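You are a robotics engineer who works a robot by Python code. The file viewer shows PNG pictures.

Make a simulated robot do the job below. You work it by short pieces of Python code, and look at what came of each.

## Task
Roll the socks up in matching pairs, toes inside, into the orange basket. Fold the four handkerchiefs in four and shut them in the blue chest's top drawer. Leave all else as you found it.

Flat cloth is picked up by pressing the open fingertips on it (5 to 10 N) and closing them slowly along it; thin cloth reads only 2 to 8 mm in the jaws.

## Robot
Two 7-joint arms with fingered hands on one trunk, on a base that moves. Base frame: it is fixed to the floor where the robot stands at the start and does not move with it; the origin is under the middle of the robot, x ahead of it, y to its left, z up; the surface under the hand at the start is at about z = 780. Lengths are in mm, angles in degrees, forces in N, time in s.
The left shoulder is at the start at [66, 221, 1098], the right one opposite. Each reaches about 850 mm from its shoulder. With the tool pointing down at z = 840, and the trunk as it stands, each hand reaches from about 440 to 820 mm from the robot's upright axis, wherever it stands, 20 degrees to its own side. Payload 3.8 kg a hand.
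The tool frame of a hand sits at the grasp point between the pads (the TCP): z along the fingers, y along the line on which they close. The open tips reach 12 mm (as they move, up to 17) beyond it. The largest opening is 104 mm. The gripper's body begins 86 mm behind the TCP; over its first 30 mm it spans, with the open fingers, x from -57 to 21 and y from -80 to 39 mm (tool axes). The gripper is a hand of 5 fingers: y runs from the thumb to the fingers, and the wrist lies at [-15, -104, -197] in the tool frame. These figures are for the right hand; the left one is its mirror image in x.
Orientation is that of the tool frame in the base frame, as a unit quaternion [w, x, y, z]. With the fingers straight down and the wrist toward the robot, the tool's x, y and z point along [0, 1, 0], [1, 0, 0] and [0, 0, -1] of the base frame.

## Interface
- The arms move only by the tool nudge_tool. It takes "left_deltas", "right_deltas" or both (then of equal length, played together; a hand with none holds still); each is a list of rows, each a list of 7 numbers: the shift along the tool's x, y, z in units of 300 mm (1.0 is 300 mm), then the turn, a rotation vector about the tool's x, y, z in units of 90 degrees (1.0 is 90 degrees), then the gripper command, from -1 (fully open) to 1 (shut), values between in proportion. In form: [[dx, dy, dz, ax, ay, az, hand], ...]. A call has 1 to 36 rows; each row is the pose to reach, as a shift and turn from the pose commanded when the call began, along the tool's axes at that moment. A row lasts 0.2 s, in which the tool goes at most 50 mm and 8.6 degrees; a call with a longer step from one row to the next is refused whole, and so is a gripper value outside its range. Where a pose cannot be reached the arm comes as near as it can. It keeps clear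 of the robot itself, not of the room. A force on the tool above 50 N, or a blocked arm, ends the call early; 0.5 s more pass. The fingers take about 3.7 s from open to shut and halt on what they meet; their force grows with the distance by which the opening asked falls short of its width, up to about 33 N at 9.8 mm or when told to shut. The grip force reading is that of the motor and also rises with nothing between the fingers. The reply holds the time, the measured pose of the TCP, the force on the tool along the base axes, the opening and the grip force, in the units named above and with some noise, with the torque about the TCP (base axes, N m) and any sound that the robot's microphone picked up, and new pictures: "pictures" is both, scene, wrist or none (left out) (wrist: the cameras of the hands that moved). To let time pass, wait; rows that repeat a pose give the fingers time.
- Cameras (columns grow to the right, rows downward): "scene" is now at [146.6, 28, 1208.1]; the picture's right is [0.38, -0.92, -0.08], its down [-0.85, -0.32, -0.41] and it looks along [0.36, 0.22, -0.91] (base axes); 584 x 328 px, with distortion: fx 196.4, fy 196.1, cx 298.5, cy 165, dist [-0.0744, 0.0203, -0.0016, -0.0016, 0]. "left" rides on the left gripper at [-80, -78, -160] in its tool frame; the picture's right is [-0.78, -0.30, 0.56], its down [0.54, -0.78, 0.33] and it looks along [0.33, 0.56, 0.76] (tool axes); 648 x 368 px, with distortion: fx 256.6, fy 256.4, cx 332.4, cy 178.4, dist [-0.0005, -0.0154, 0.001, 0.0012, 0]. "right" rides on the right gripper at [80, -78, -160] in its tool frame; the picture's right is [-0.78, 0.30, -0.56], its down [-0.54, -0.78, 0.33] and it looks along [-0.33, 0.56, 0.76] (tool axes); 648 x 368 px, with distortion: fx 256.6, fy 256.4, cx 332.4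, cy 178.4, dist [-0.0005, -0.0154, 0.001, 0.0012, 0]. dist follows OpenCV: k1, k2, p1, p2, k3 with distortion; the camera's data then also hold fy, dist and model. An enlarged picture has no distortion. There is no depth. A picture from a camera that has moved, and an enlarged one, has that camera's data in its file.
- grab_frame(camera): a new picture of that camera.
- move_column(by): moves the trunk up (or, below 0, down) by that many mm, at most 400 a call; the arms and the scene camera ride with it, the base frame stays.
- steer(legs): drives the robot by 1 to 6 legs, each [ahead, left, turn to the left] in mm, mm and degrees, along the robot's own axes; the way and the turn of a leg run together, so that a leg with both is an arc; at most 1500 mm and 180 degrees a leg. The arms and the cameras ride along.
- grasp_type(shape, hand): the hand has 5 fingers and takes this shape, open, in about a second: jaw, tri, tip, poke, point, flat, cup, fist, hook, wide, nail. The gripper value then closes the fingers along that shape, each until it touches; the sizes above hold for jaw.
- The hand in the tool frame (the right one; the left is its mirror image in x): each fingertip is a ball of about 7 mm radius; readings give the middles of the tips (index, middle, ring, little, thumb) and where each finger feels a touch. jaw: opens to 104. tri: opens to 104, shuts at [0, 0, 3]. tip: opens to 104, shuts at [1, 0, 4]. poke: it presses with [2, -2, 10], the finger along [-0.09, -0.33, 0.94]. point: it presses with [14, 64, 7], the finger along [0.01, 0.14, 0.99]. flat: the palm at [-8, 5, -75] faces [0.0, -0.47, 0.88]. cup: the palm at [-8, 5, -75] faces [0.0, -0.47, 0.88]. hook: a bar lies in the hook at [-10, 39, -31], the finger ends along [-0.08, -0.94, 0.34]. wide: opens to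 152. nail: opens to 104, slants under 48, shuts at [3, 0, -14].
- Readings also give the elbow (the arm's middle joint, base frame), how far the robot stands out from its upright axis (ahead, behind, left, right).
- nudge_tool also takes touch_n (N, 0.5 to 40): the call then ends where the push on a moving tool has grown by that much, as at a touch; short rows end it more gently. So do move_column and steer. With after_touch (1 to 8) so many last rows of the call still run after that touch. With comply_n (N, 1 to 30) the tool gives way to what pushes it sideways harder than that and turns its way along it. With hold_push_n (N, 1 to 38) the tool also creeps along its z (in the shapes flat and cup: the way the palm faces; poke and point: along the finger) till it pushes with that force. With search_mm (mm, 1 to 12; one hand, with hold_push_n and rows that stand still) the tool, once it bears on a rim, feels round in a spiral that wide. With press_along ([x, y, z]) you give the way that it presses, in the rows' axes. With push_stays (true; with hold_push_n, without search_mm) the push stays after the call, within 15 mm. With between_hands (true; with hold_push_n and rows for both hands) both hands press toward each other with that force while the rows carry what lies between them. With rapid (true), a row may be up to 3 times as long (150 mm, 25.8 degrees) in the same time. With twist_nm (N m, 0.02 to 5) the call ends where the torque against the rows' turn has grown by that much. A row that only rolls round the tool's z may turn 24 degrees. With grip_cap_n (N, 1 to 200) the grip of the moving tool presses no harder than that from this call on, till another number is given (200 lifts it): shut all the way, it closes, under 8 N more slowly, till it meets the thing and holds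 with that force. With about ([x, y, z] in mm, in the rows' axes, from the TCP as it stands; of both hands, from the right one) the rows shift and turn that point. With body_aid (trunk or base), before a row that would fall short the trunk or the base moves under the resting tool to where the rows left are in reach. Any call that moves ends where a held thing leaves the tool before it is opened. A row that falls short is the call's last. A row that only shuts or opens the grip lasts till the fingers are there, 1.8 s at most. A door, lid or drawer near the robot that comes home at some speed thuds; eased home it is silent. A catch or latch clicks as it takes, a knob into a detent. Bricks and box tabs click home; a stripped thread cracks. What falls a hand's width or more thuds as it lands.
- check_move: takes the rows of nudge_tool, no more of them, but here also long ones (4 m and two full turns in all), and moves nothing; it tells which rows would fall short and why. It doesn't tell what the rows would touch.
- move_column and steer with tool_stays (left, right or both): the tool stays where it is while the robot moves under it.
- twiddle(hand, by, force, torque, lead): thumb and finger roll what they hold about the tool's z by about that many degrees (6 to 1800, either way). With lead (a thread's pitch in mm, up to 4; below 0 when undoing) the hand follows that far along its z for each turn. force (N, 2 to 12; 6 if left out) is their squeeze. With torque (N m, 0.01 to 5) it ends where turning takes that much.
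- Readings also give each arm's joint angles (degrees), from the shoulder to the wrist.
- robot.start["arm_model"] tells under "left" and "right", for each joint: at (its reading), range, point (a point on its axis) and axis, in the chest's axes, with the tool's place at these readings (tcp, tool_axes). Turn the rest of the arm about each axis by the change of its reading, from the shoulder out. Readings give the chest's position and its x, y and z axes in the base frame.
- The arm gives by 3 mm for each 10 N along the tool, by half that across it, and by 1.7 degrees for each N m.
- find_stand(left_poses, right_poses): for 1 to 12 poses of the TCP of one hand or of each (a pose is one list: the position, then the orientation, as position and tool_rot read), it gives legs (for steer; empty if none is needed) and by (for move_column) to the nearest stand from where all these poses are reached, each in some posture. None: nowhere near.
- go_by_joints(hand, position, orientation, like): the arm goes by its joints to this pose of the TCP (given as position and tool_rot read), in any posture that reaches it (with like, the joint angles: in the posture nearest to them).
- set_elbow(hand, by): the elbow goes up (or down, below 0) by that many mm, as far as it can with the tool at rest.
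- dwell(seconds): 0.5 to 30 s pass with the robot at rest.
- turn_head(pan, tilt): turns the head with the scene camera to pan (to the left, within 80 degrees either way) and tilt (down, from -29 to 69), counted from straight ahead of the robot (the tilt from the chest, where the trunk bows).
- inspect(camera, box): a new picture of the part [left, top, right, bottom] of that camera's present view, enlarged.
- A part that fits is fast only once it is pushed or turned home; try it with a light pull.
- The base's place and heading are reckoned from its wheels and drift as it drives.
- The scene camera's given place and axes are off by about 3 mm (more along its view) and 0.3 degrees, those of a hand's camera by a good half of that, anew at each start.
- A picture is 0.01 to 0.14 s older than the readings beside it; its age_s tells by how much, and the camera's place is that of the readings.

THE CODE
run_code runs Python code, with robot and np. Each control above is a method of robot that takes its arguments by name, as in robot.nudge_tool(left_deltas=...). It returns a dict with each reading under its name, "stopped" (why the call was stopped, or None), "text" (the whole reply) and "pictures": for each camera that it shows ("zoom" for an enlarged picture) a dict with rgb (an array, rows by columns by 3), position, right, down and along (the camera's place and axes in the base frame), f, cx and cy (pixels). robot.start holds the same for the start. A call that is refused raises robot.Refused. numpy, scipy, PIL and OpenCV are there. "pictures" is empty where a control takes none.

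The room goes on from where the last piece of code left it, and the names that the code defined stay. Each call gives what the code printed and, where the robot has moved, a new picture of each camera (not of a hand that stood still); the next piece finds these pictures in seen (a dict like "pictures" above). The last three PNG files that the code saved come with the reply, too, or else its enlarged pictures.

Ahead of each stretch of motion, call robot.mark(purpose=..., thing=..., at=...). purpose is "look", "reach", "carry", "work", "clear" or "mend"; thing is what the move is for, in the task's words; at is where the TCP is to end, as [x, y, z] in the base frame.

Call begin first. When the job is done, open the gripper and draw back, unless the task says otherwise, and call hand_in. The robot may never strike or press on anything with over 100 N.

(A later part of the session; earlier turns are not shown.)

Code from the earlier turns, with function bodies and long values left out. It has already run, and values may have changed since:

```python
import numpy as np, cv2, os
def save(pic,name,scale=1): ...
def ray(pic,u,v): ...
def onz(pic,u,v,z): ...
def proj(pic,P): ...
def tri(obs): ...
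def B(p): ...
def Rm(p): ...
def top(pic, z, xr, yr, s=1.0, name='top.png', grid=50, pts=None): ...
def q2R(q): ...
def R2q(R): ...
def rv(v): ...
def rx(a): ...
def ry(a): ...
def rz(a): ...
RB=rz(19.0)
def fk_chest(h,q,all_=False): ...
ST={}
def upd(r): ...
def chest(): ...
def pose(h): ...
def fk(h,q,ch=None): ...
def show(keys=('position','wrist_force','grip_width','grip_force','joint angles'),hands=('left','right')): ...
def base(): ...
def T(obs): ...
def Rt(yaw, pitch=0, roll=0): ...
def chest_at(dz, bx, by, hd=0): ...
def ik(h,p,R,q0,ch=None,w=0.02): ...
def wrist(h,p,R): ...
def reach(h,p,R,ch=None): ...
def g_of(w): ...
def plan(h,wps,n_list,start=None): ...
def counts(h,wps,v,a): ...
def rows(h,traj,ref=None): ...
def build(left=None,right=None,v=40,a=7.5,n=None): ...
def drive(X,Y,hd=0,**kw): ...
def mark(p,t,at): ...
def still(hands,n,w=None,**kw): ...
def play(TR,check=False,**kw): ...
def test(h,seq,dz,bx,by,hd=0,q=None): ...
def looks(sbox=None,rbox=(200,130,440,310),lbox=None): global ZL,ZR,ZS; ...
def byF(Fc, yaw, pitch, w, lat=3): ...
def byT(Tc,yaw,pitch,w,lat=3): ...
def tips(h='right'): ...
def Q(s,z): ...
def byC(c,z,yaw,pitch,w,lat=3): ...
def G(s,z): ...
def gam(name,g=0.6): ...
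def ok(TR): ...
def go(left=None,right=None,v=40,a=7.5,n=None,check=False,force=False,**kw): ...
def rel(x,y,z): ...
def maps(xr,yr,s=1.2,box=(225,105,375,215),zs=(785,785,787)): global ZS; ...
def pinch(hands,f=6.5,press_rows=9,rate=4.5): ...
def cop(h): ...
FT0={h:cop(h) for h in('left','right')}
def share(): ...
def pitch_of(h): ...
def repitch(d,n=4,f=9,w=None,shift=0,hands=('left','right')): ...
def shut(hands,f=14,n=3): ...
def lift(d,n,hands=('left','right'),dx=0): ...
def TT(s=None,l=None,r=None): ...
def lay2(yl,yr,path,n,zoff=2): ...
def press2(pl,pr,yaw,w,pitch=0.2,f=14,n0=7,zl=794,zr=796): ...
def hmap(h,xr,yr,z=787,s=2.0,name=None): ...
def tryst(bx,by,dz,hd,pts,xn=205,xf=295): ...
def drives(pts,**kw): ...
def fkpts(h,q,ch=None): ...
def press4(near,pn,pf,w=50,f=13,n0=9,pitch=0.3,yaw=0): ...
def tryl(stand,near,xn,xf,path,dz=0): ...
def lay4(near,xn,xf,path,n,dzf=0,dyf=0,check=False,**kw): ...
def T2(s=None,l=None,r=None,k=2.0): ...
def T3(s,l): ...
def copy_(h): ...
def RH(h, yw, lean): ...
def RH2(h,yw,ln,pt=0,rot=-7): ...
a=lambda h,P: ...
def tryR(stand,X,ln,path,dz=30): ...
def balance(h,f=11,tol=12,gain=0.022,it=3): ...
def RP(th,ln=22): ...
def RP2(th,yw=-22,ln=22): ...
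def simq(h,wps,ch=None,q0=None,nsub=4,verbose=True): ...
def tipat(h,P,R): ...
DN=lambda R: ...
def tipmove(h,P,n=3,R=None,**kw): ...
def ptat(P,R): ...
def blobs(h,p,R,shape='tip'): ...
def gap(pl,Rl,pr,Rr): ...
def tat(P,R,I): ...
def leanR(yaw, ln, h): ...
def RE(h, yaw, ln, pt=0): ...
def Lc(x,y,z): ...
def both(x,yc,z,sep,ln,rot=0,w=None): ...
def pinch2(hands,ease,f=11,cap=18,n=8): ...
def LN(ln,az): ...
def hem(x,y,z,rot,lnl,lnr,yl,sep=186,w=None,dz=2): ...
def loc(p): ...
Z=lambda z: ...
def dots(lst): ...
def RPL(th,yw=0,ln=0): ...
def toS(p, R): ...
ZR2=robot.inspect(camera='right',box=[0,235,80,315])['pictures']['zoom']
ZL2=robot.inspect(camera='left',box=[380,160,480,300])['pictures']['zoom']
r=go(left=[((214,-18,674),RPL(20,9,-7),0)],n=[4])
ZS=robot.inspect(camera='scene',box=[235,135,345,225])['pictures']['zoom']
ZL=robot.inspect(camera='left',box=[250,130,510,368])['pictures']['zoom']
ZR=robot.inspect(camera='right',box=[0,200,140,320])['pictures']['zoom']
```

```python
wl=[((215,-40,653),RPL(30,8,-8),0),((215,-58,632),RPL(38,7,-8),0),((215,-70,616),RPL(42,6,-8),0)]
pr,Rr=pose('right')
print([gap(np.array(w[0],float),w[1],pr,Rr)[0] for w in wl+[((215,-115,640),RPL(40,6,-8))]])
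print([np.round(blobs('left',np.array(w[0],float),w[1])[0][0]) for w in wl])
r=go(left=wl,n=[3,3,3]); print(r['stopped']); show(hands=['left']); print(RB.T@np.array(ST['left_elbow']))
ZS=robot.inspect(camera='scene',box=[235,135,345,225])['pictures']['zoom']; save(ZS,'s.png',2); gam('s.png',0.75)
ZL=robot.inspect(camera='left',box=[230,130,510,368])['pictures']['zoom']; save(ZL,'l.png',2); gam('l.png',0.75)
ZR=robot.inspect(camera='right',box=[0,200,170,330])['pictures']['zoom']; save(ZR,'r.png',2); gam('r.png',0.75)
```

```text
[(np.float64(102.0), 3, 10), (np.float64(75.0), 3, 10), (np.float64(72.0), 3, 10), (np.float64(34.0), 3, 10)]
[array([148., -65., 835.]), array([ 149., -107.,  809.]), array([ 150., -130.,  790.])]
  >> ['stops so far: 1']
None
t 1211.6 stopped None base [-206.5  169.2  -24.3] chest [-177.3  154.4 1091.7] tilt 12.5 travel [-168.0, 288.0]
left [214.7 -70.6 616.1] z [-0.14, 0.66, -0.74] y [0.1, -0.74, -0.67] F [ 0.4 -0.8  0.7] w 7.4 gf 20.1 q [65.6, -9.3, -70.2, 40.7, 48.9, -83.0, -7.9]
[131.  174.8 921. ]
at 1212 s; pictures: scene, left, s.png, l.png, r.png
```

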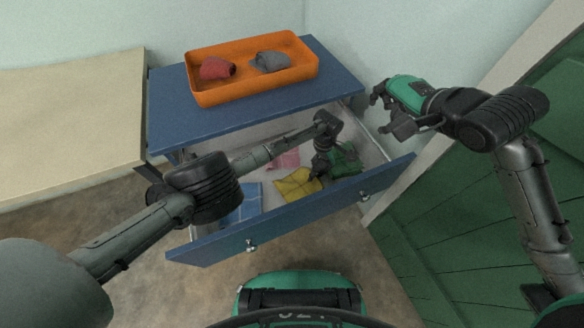

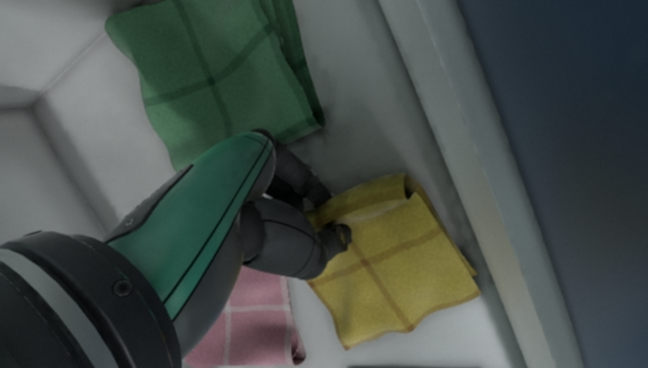

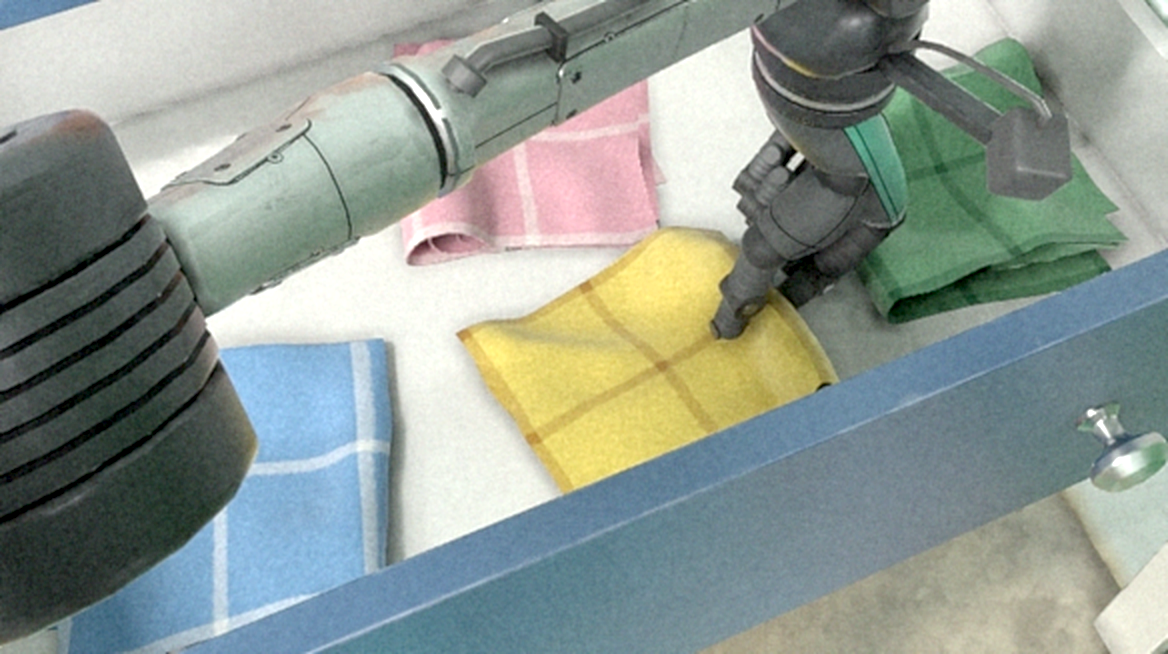

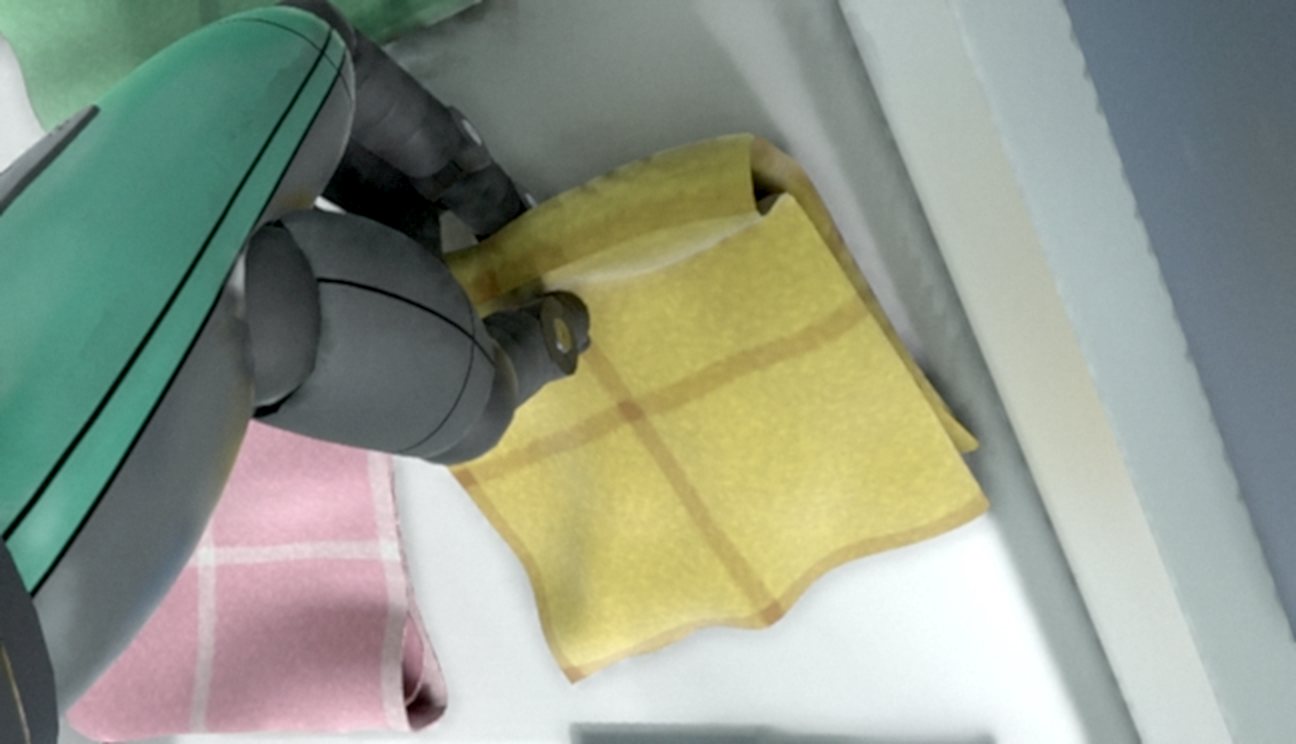

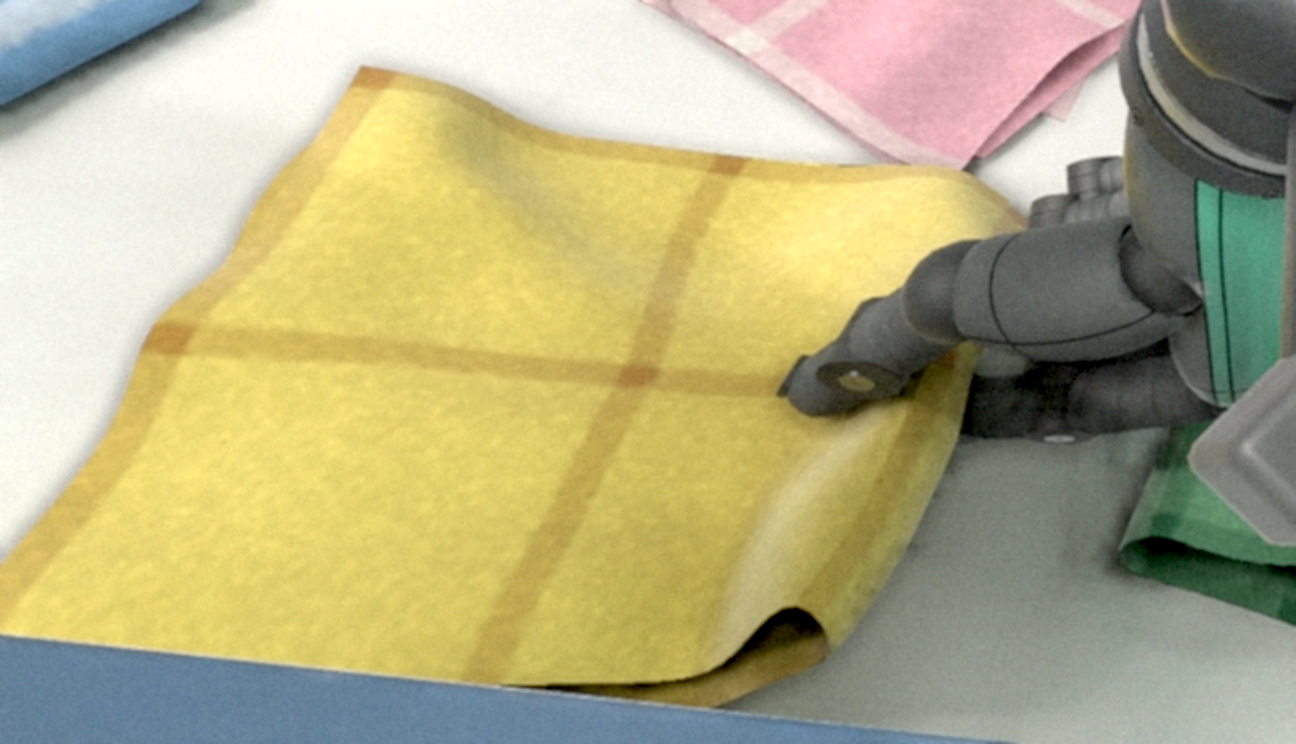

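```python
mark('clear','yellow handkerchief',(215,-90,700))
wl=[((215,-75,620),RPL(42,6,-8),22),((215,-88,624),RPL(42,6,-8),36),((215,-114,632),RPL(39,6,-8),40)]
r=go(left=wl,n=[3,3,3]); print(r['stopped']); show(hands=['left']); print(tips('left')[[0,4]].round())
ZS=robot.inspect(camera='scene',box=[255,140,345,215])['pictures']['zoom']; save(ZS,'s.png',2); gam('s.png',0.75)
ZL=robot.inspect(camera='left',box=[230,130,510,368])['pictures']['zoom']; save(ZL,'l.png',2); gam('l.png',0.75)
ZR=robot.inspect(camera='right',box=[0,200,170,330])['pictures']['zoom']; save(ZR,'r.png',2); gam('r.png',0.75)
```

```text
>> ['stops so far: 1']
None
t 1214.0 stopped None base [-206.5  169.2  -24.3] chest [-177.   154.1 1091.2] tilt 12.5 travel [-168.0, 288.0]
left [ 214.9 -113.6  632.2] z [-0.14, 0.61, -0.78] y [0.1, -0.77, -0.63] F [ 0.2 -0.5  0.7] w 40.9 gf 0.1 q [74.4, -19.0, -82.3, 23.9, 65.6, -75.1, -11.3]
[[ 217. -132.  612.]
 [ 211.  -91.  648.]]
at 1214 s; pictures: scene, left, s.png, l.png, r.png
```

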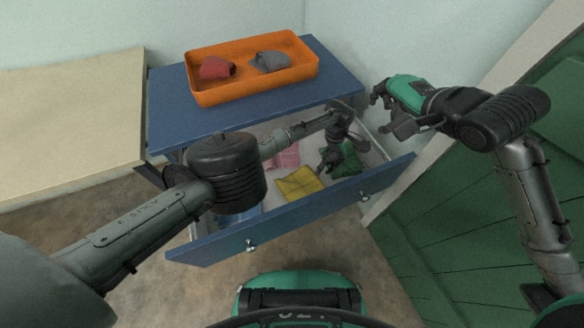

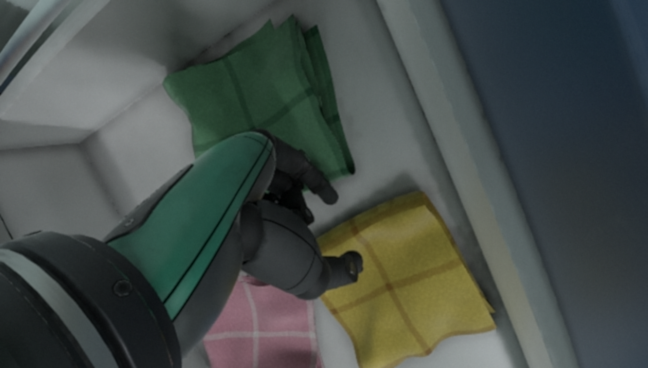

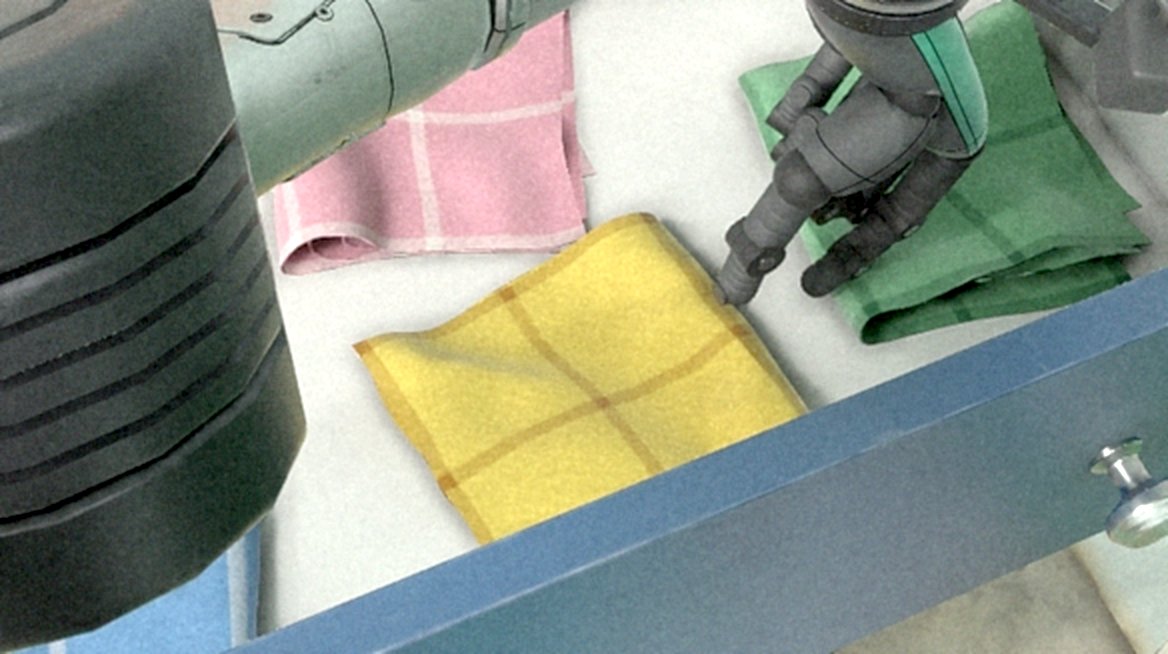

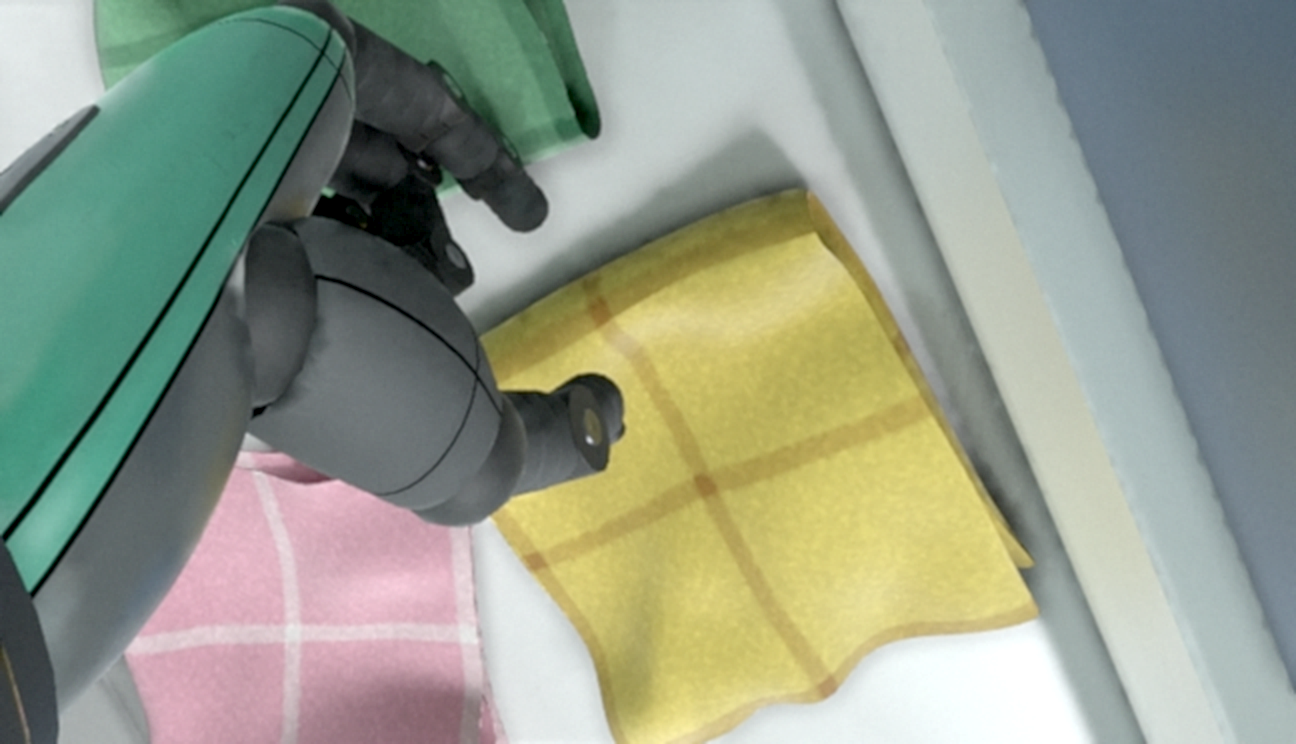

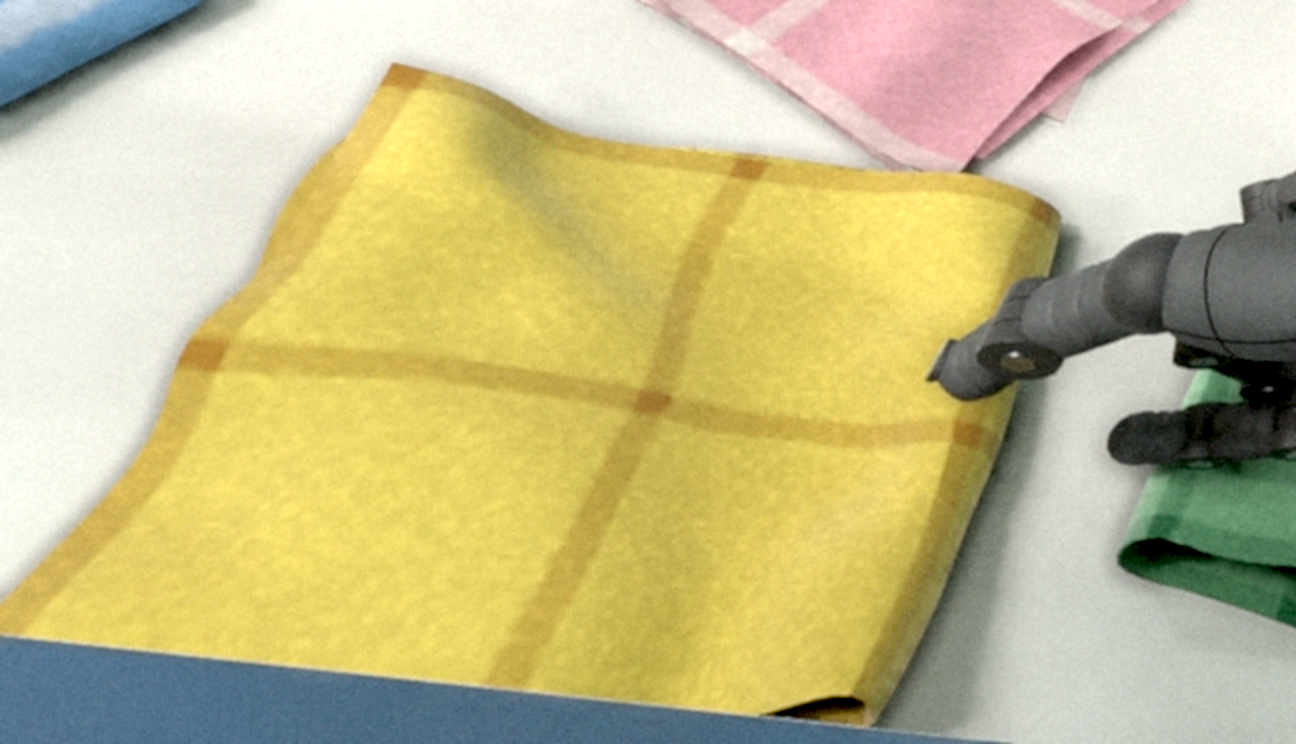

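```python
wl=[((216,-104,668),RPL(30,5,-8),38),((218,-40,740),RPL(12,2,-5),30),((205,20,800),RPL(0,0,0),22)]
print([gap(np.array(w[0],float),w[1],*pose('right'))[0] for w in wl])
simq('left',wl)
r=go(left=wl,n=[3,4,3]); print(r['stopped']); show(hands=['left'])
ZS=robot.inspect(camera='scene',box=[205,120,385,235])['pictures']['zoom']; save(ZS,'s.png',2); gam('s.png',0.75)
ZL=robot.inspect(camera='left',box=[260,60,470,330])['pictures']['zoom']; save(ZL,'l.png',2); gam('l.png',0.75)
ZR=robot.inspect(camera='right',box=[0,130,290,350])['pictures']['zoom']; save(ZR,'r.png',2); gam('r.png',0.75)
```

```text
[(np.float64(42.0), 3, 10), (np.float64(107.0), 0, 0), (np.float64(147.0), 0, 0)]
left [ 216. -104.  668.] err 0.0 0.0 q [ 74.   1. -80.  58.  65. -76.  -1.] elbow [174. 208. 946.] wrist [ 249. -107.  889.]
left [218. -40. 740.] err 0.0 0.0 q [ 70.  29. -73.  98.  66. -69.   1.] elbow [209. 350. 945.] wrist [246.  23. 953.]
left [205.  20. 800.] err 0.0 0.0 q [ 66.  49. -66. 122.  67. -60.   0.] elbow [195. 451. 966.] wrist [220. 124. 997.]
  >> ['stops so far: 1']
None
t 1216.6 stopped None base [-206.5  169.1  -24.3] chest [-177.1  154.1 1091.5] tilt 12.5 travel [-168.0, 288.0]
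left [204.6  20.8 799.4] z [0.01, -0.0, -1.0] y [-0.0, -1.0, 0.0] F [ 0.  -0.5  0.1] w 21.9 gf 0.1 q [68.5, 50.4, -69.3, 122.0, 67.7, -58.2, 1.4]
at 1217 s; pictures: scene, left, s.png, l.png, r.png
```

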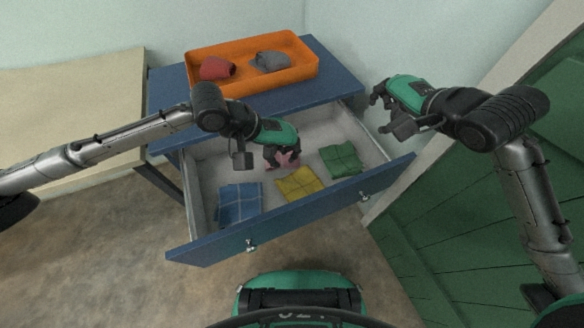

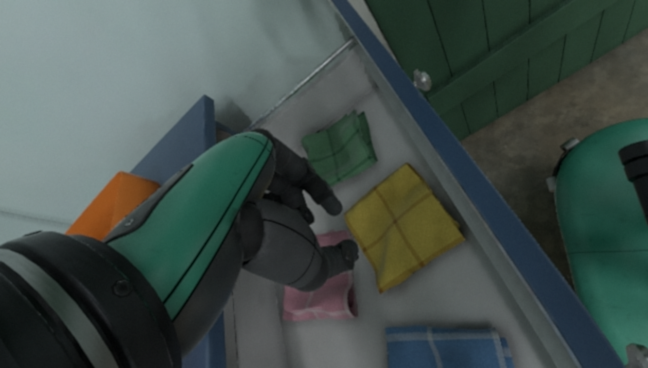

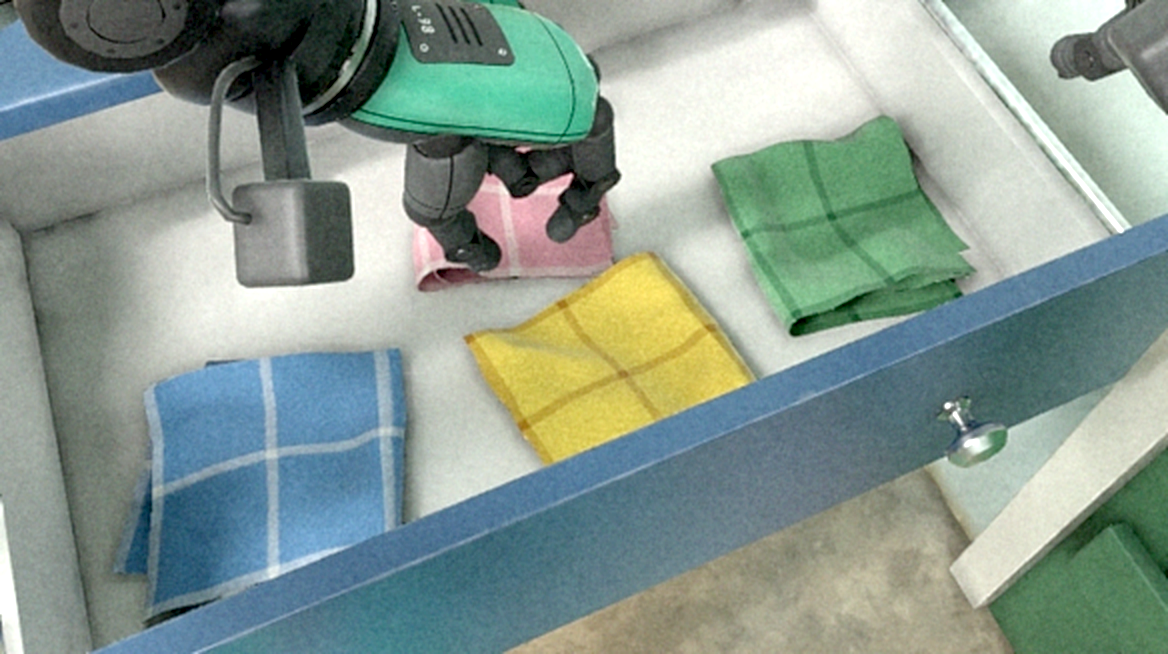

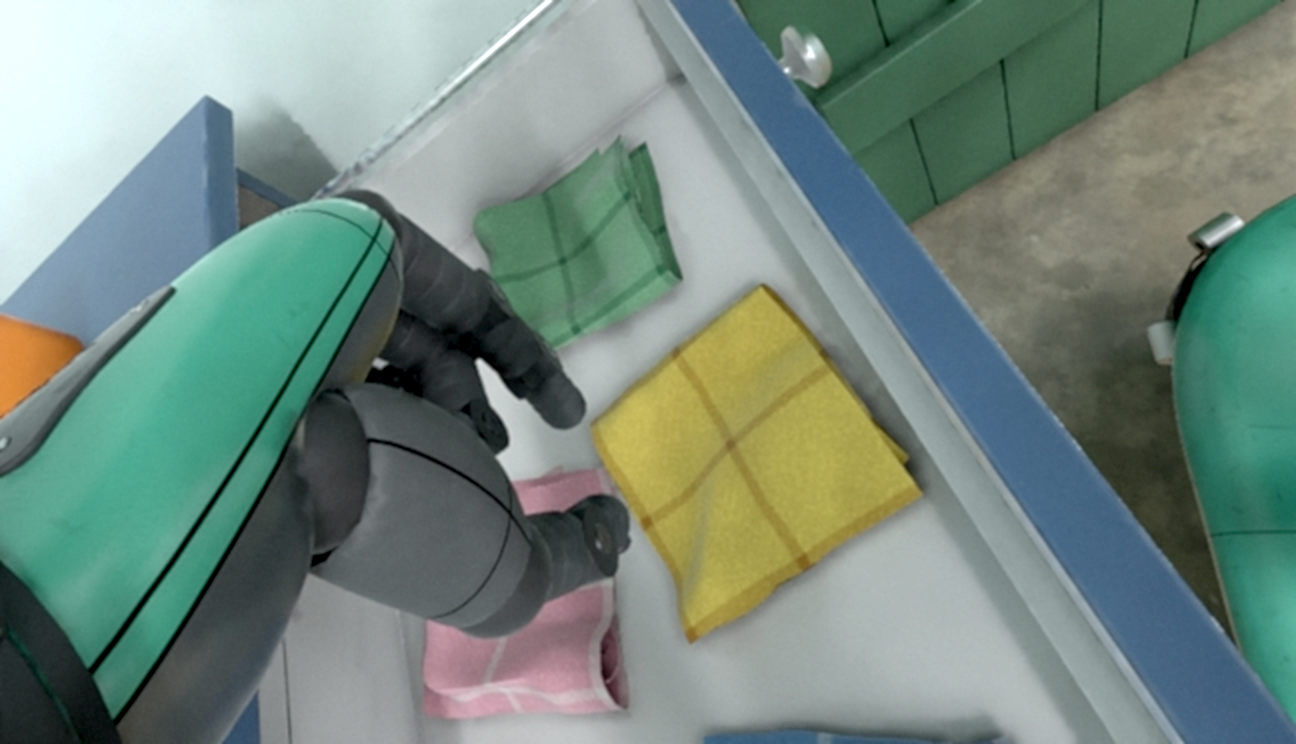

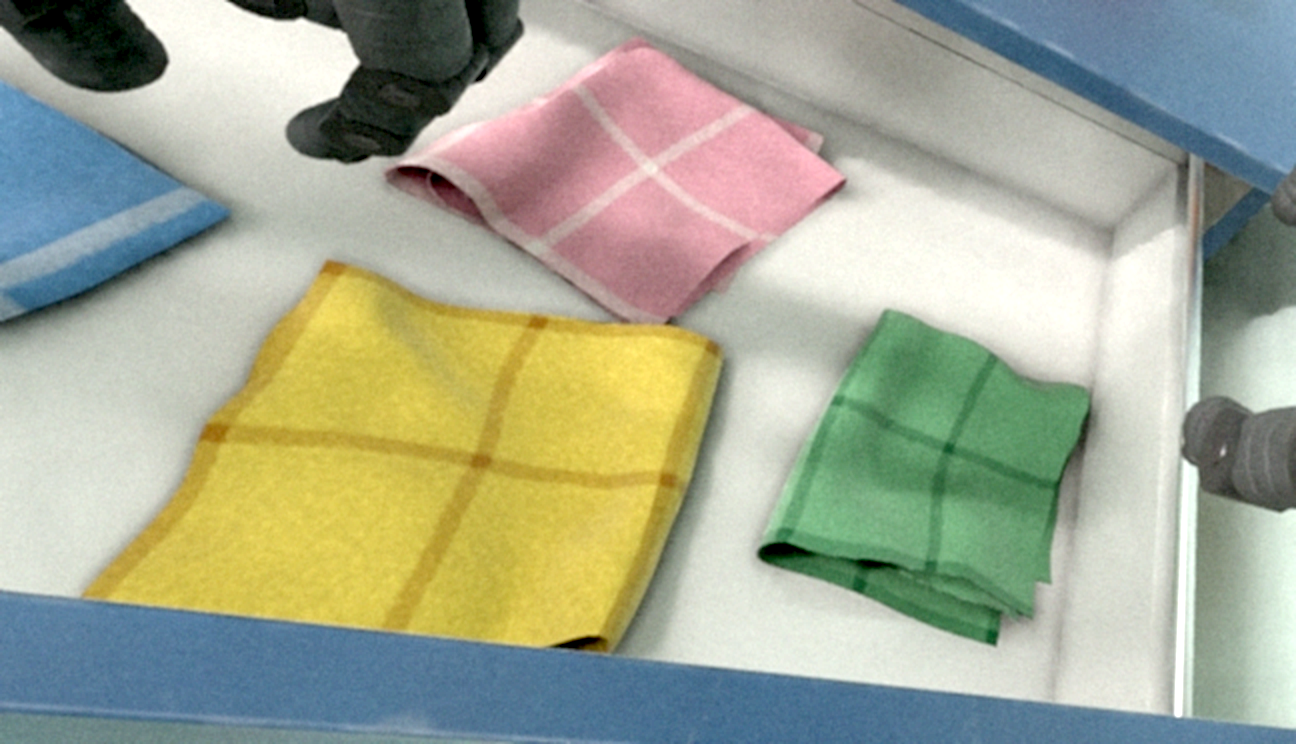

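```python
for nm,kw in dict(hemT=dict(s=(466,337),l=(692,641),r=(325,262)),foldHem=dict(s=(650,253),l=(594,428),r=(718,348)),cross=dict(s=(623,374),l=(731,444),r=(481,461)),mid=dict(s=(521,428),l=(806,565),r=(210,433)),crest=dict(s=(713,327),l=(681,355),r=(673,481))).items(): print(nm,T2(**kw))
print([Rm(onz(ZL,u/2,v/2,z)).round() for u,v,z in [(922,492,598),(909,459,594),(764,286,600)]])
print('knobR',T2(s=(977,445),l=(815,57)))
print('topcorner',Rm(onz(ZL,207/2,97/2,780)).round(),Rm(onz(ZL,231/2,110/2,758)).round())
ZL2=robot.inspect(camera='left',box=[350,245,420,305])['pictures']['zoom']; save(ZL2,'l.png',2); gam('l.png',0.7)
S=robot.grab_frame(camera='scene')['pictures']['scene']
ZS3=robot.inspect(camera='scene',box=[130,20,430,280])['pictures']['zoom']
top(ZS3,780,(330,520),(-360,380),1.6,'a.png',50)
top(ZS3,758,(40,160),(-360,380),1.6,'b.png',20); gam('b.png',0.7)
```

```text
hemT ([270.0, 44.0, 617.0], [2.0, 1.3, 0.7])
foldHem ([287.0, -89.0, 599.0], [1.3, 1.0, 0.5])
cross ([213.0, -35.0, 606.0], [2.0, 1.3, 0.9])
mid ([206.0, 34.0, 607.0], [2.4, 1.7, 1.1])
crest ([218.0, -98.0, 606.0], [2.0, 1.2, 1.6])
[array([146.,  25., 598.]), array([143.,   9., 594.]), array([ 158., -109.,  600.])]
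knobR ([72.0, -178.0, 654.0], [1.4, 1.4])
topcorner [ 394. -370.  780.] [ 399. -382.  758.]
at 1217 s; pictures: l.png, a.png, b.png
```

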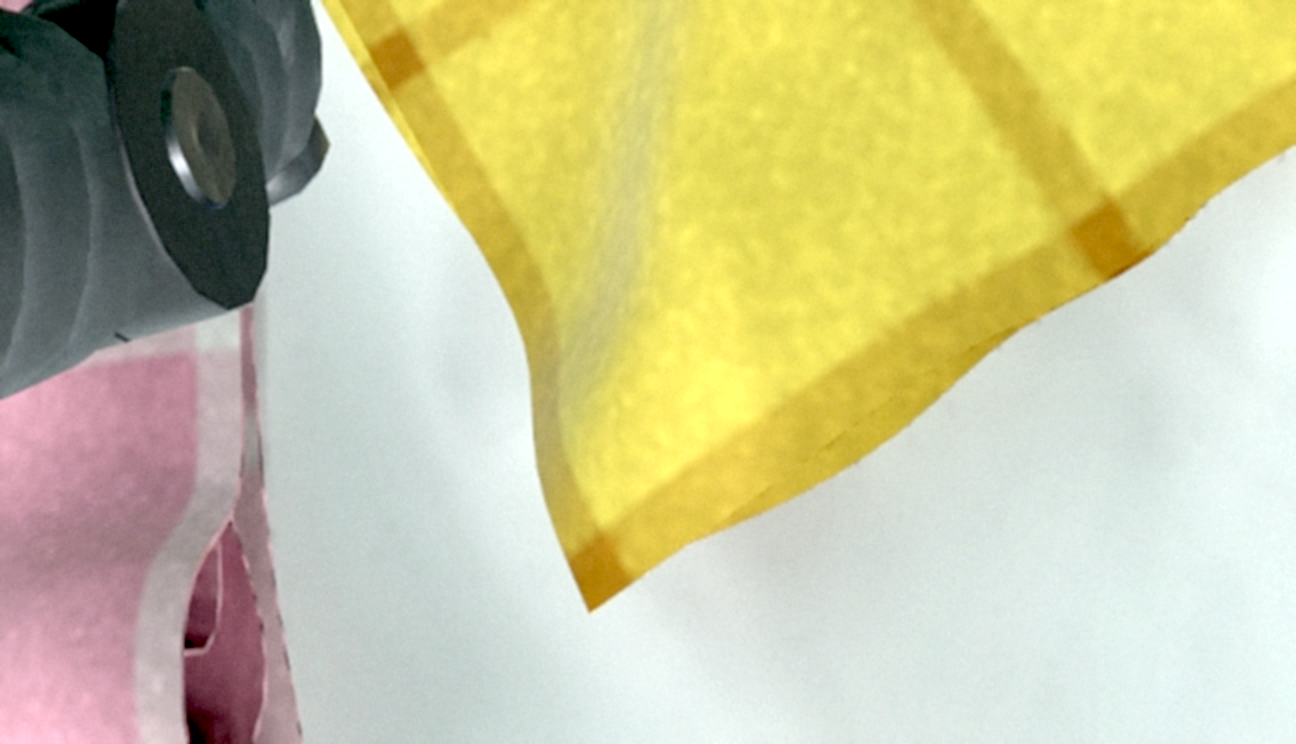

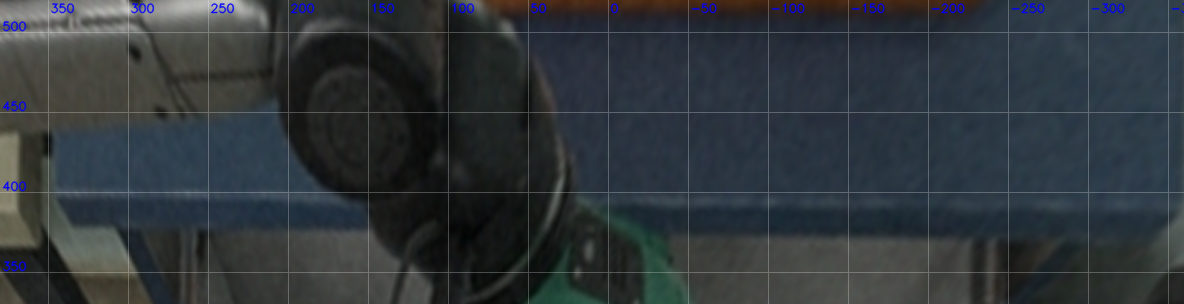

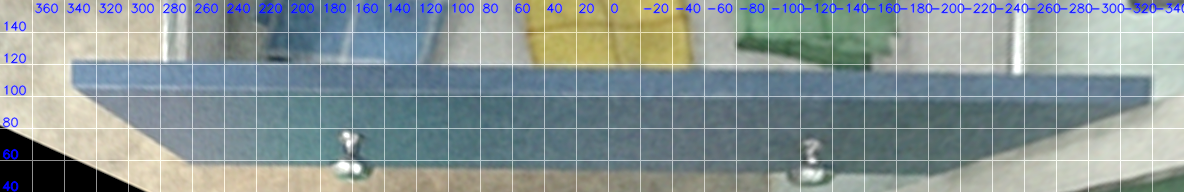

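```python
def RC(ln): return RPL(0,-1,ln)
wa=[((130,5,800),RC(2),20),((78,-8,785),RC(4),20),((80,-10,741),RC(6),20),((91,-10,740),RC(8),20)]
wb=[((160,-11,738),RC(25),20),((260,-13,736),RC(46),20),((365,-14,735),RC(60),20),((392,-15,735),RC(60),20)]
simq('left',wa+wb)
go(left=wa+wb,n=[3,2,2,1,4,5,5,2],check=True)
print([gap(np.array(w[0],float),w[1],*pose('right'))[0] for w in wa+wb])
p,R=np.array(wb[-1][0],float),wb[-1][1]
print((p+np.array(ST['left_fingertips'])@R.T).round())
```

```text
left [130.   5. 800.] err 0.0 0.0 q [ 67.  45. -73. 131.  54. -64.  15.] elbow [199. 431. 958.] wrist [140. 109. 998.]
left [ 78.  -8. 785.] err 0.0 0.0 q [ 64.  38. -78. 135.  41. -69.  24.] elbow [195. 402. 934.] wrist [ 81.  96. 983.]
left [ 80. -10. 741.] err 0.0 0.0 q [ 60.  38. -82. 131.  33. -65.  24.] elbow [184. 405. 919.] wrist [ 76.  95. 939.]
left [ 91. -10. 740.] err 0.0 0.0 q [ 61.  38. -82. 131.  32. -64.  23.] elbow [185. 406. 921.] wrist [ 80.  95. 937.]
left [160. -11. 738.] err 0.0 0.0 q [ 63.  39. -85. 128.  18. -65.  19.] elbow [189. 409. 928.] wrist [ 92.  95. 923.]
left [260. -13. 736.] err 0.0 0.0 q [ 64.  41. -88. 120.  -1. -60.  16.] elbow [191. 414. 933.] wrist [130.  94. 884.]
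left [365. -14. 735.] err 0.0 0.0 q [ 65.  40. -88. 105. -14. -49.  16.] elbow [195. 410. 938.] wrist [204.  93. 847.]
left [392. -15. 735.] err 0.0 0.0 q [ 67.  40. -87. 101. -12. -45.  16.] elbow [199. 406. 942.] wrist [231.  92. 847.]
24 rows: ['every row is in reach']
[(np.float64(109.0), 5, 0), (np.float64(88.0), 5, 0), (np.float64(114.0), 3, 0), (np.float64(115.0), 3, 0), (np.float64(124.0), 3, 0), (np.float64(154.0), 3, 0), (np.float64(193.0), 7, 10), (np.float64(205.0), 7, 10)]
[[395. -32. 733.]
 [356. -10. 766.]
 [357.  -7. 784.]
 [357.  -6. 797.]
 [395.   4. 733.]]
at 1217 s; pictures: scene
```

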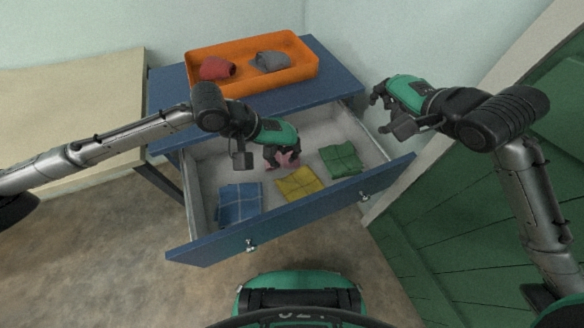

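```python
mark('reach',"blue chest's top drawer front",(91,-10,740))
r=go(left=wa[:3],n=[3,2,3]); print(r['stopped']); show(hands=['left']); print(tips('left').round())
FT0['left']=cop('left')
ZS=robot.inspect(camera='scene',box=[230,140,390,270])['pictures']['zoom']; save(ZS,'s.png',2); gam('s.png',0.75)
ZL=robot.grab_frame(camera='left')['pictures']['left']; save(ZL,'l.png',2); gam('l.png',0.75)
```

```text
>> ['stops so far: 1']
None
t 1218.6 stopped None base [-206.5  169.2  -24.3] chest [-177.2  154.3 1092.1] tilt 12.5 travel [-168.0, 288.0]
left [ 80.  -10.2 741.2] z [0.1, -0.0, -1.0] y [-0.01, -1.0, -0.0] F [-0.  -0.4  0.5] w 21.4 gf 0.0 q [60.2, 38.0, -82.3, 131.2, 33.1, -64.4, 23.9]
[[ 80. -27. 737.]
 [ 85.  -6. 789.]
 [100.  -3. 798.]
 [110.  -3. 806.]
 [ 81.   8. 738.]]
at 1219 s; pictures: scene, left, s.png, l.png
```

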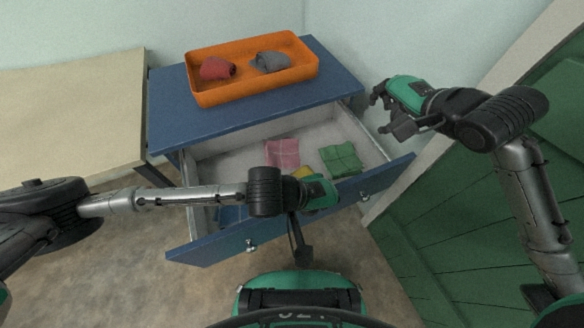

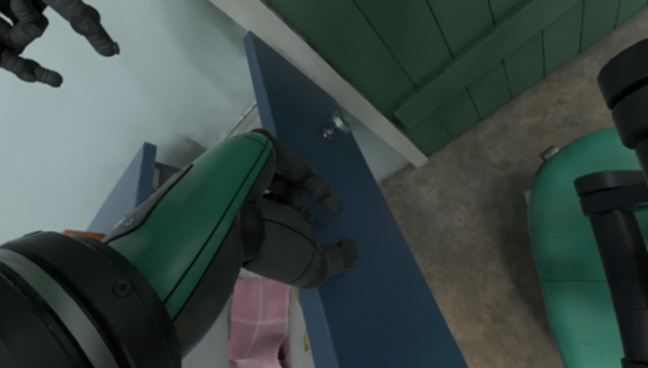

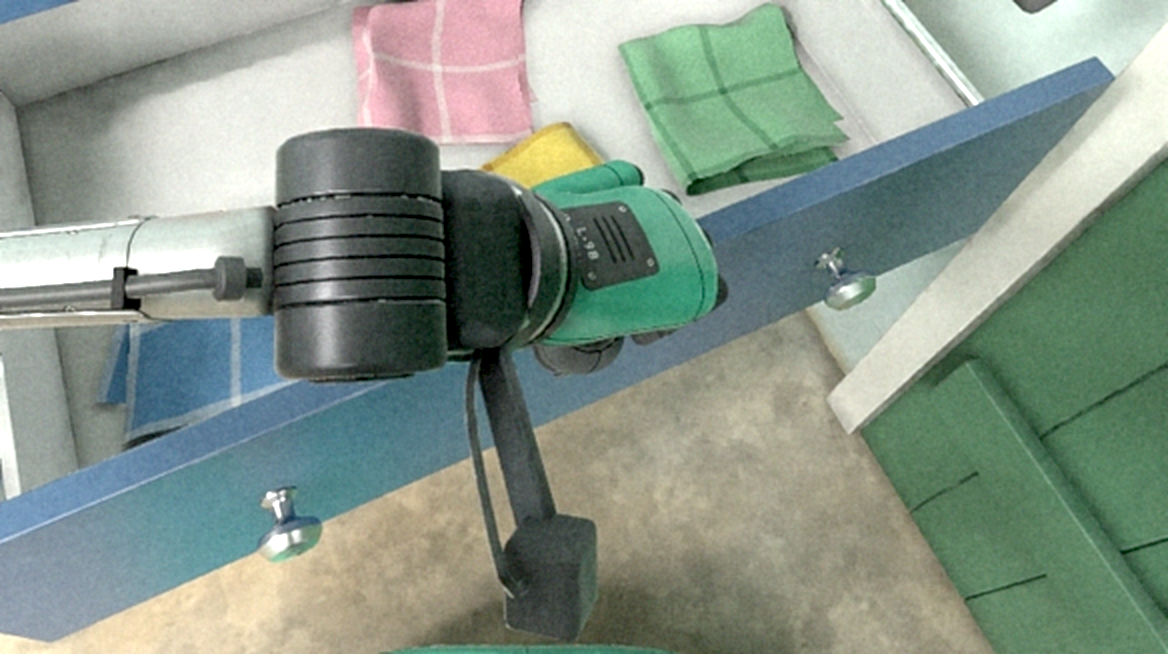

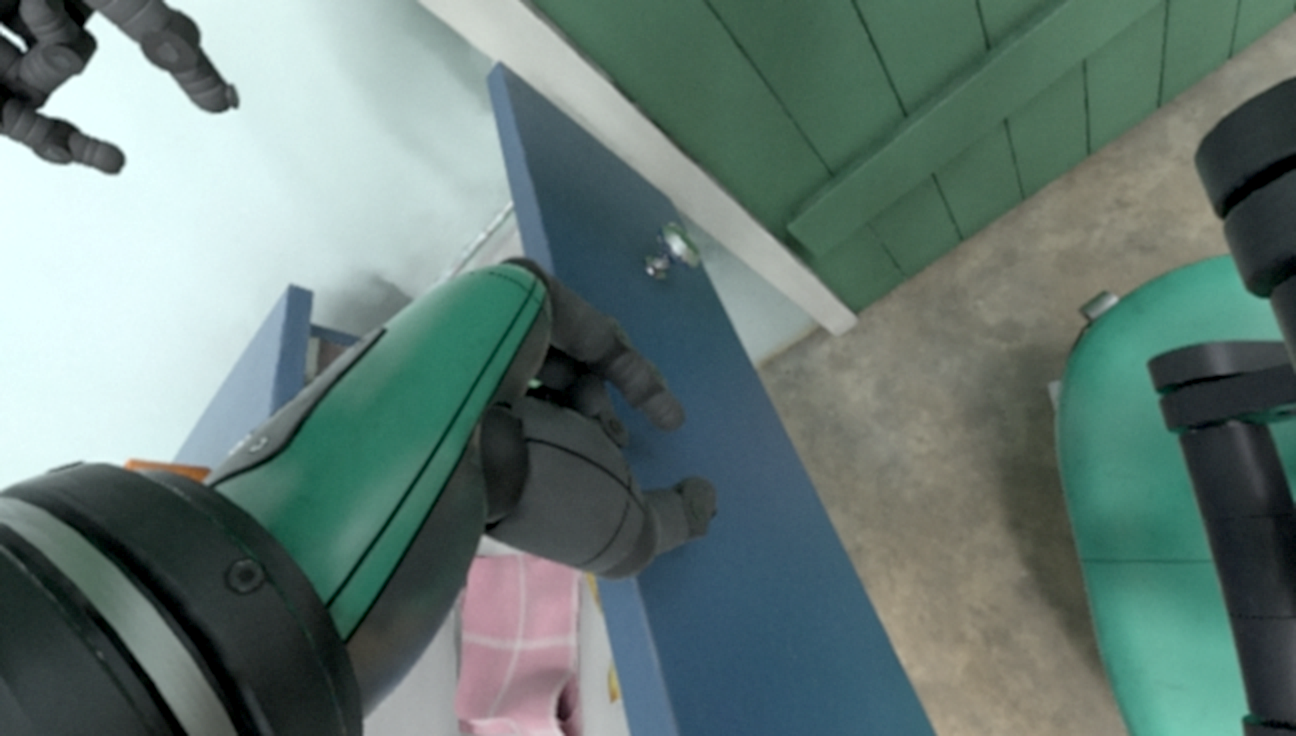

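```python
mark('work',"shut the blue chest's top drawer",(392,-15,735))
r=go(left=[((97,-10,740),RC(9),None),((160,-11,738),RC(25),None),((250,-13,736),RC(44),None)],n=[3,5,6]); print(r['stopped']); show(hands=['left'])
ZS=robot.inspect(camera='scene',box=[150,70,410,260])['pictures']['zoom']; save(ZS,'s.png',2); gam('s.png',0.75)
top(ZS,758,(150,420),(-360,380),1.6,'b.png',20); gam('b.png',0.7)
```

```text
>> ['left_touch: [[3.9, 10.4, 9.5], -, -, -, [2.7, -10.9, 9.5]]', 'stops so far: 1']
None
t 1221.9 stopped None base [-206.5  169.1  -24.3] chest [-177.2  154.1 1091.7] tilt 12.5 travel [-168.0, 288.0]
left [248.7 -14.  736.9] z [0.69, -0.02, -0.72] y [-0.03, -1.0, -0.0] F [-3.3 -0.9  0.7] w 16.8 gf 1.8 q [64.6, 40.5, -88.7, 120.9, 1.0, -60.7, 16.1]
at 1222 s; pictures: scene, left, s.png, b.png
```

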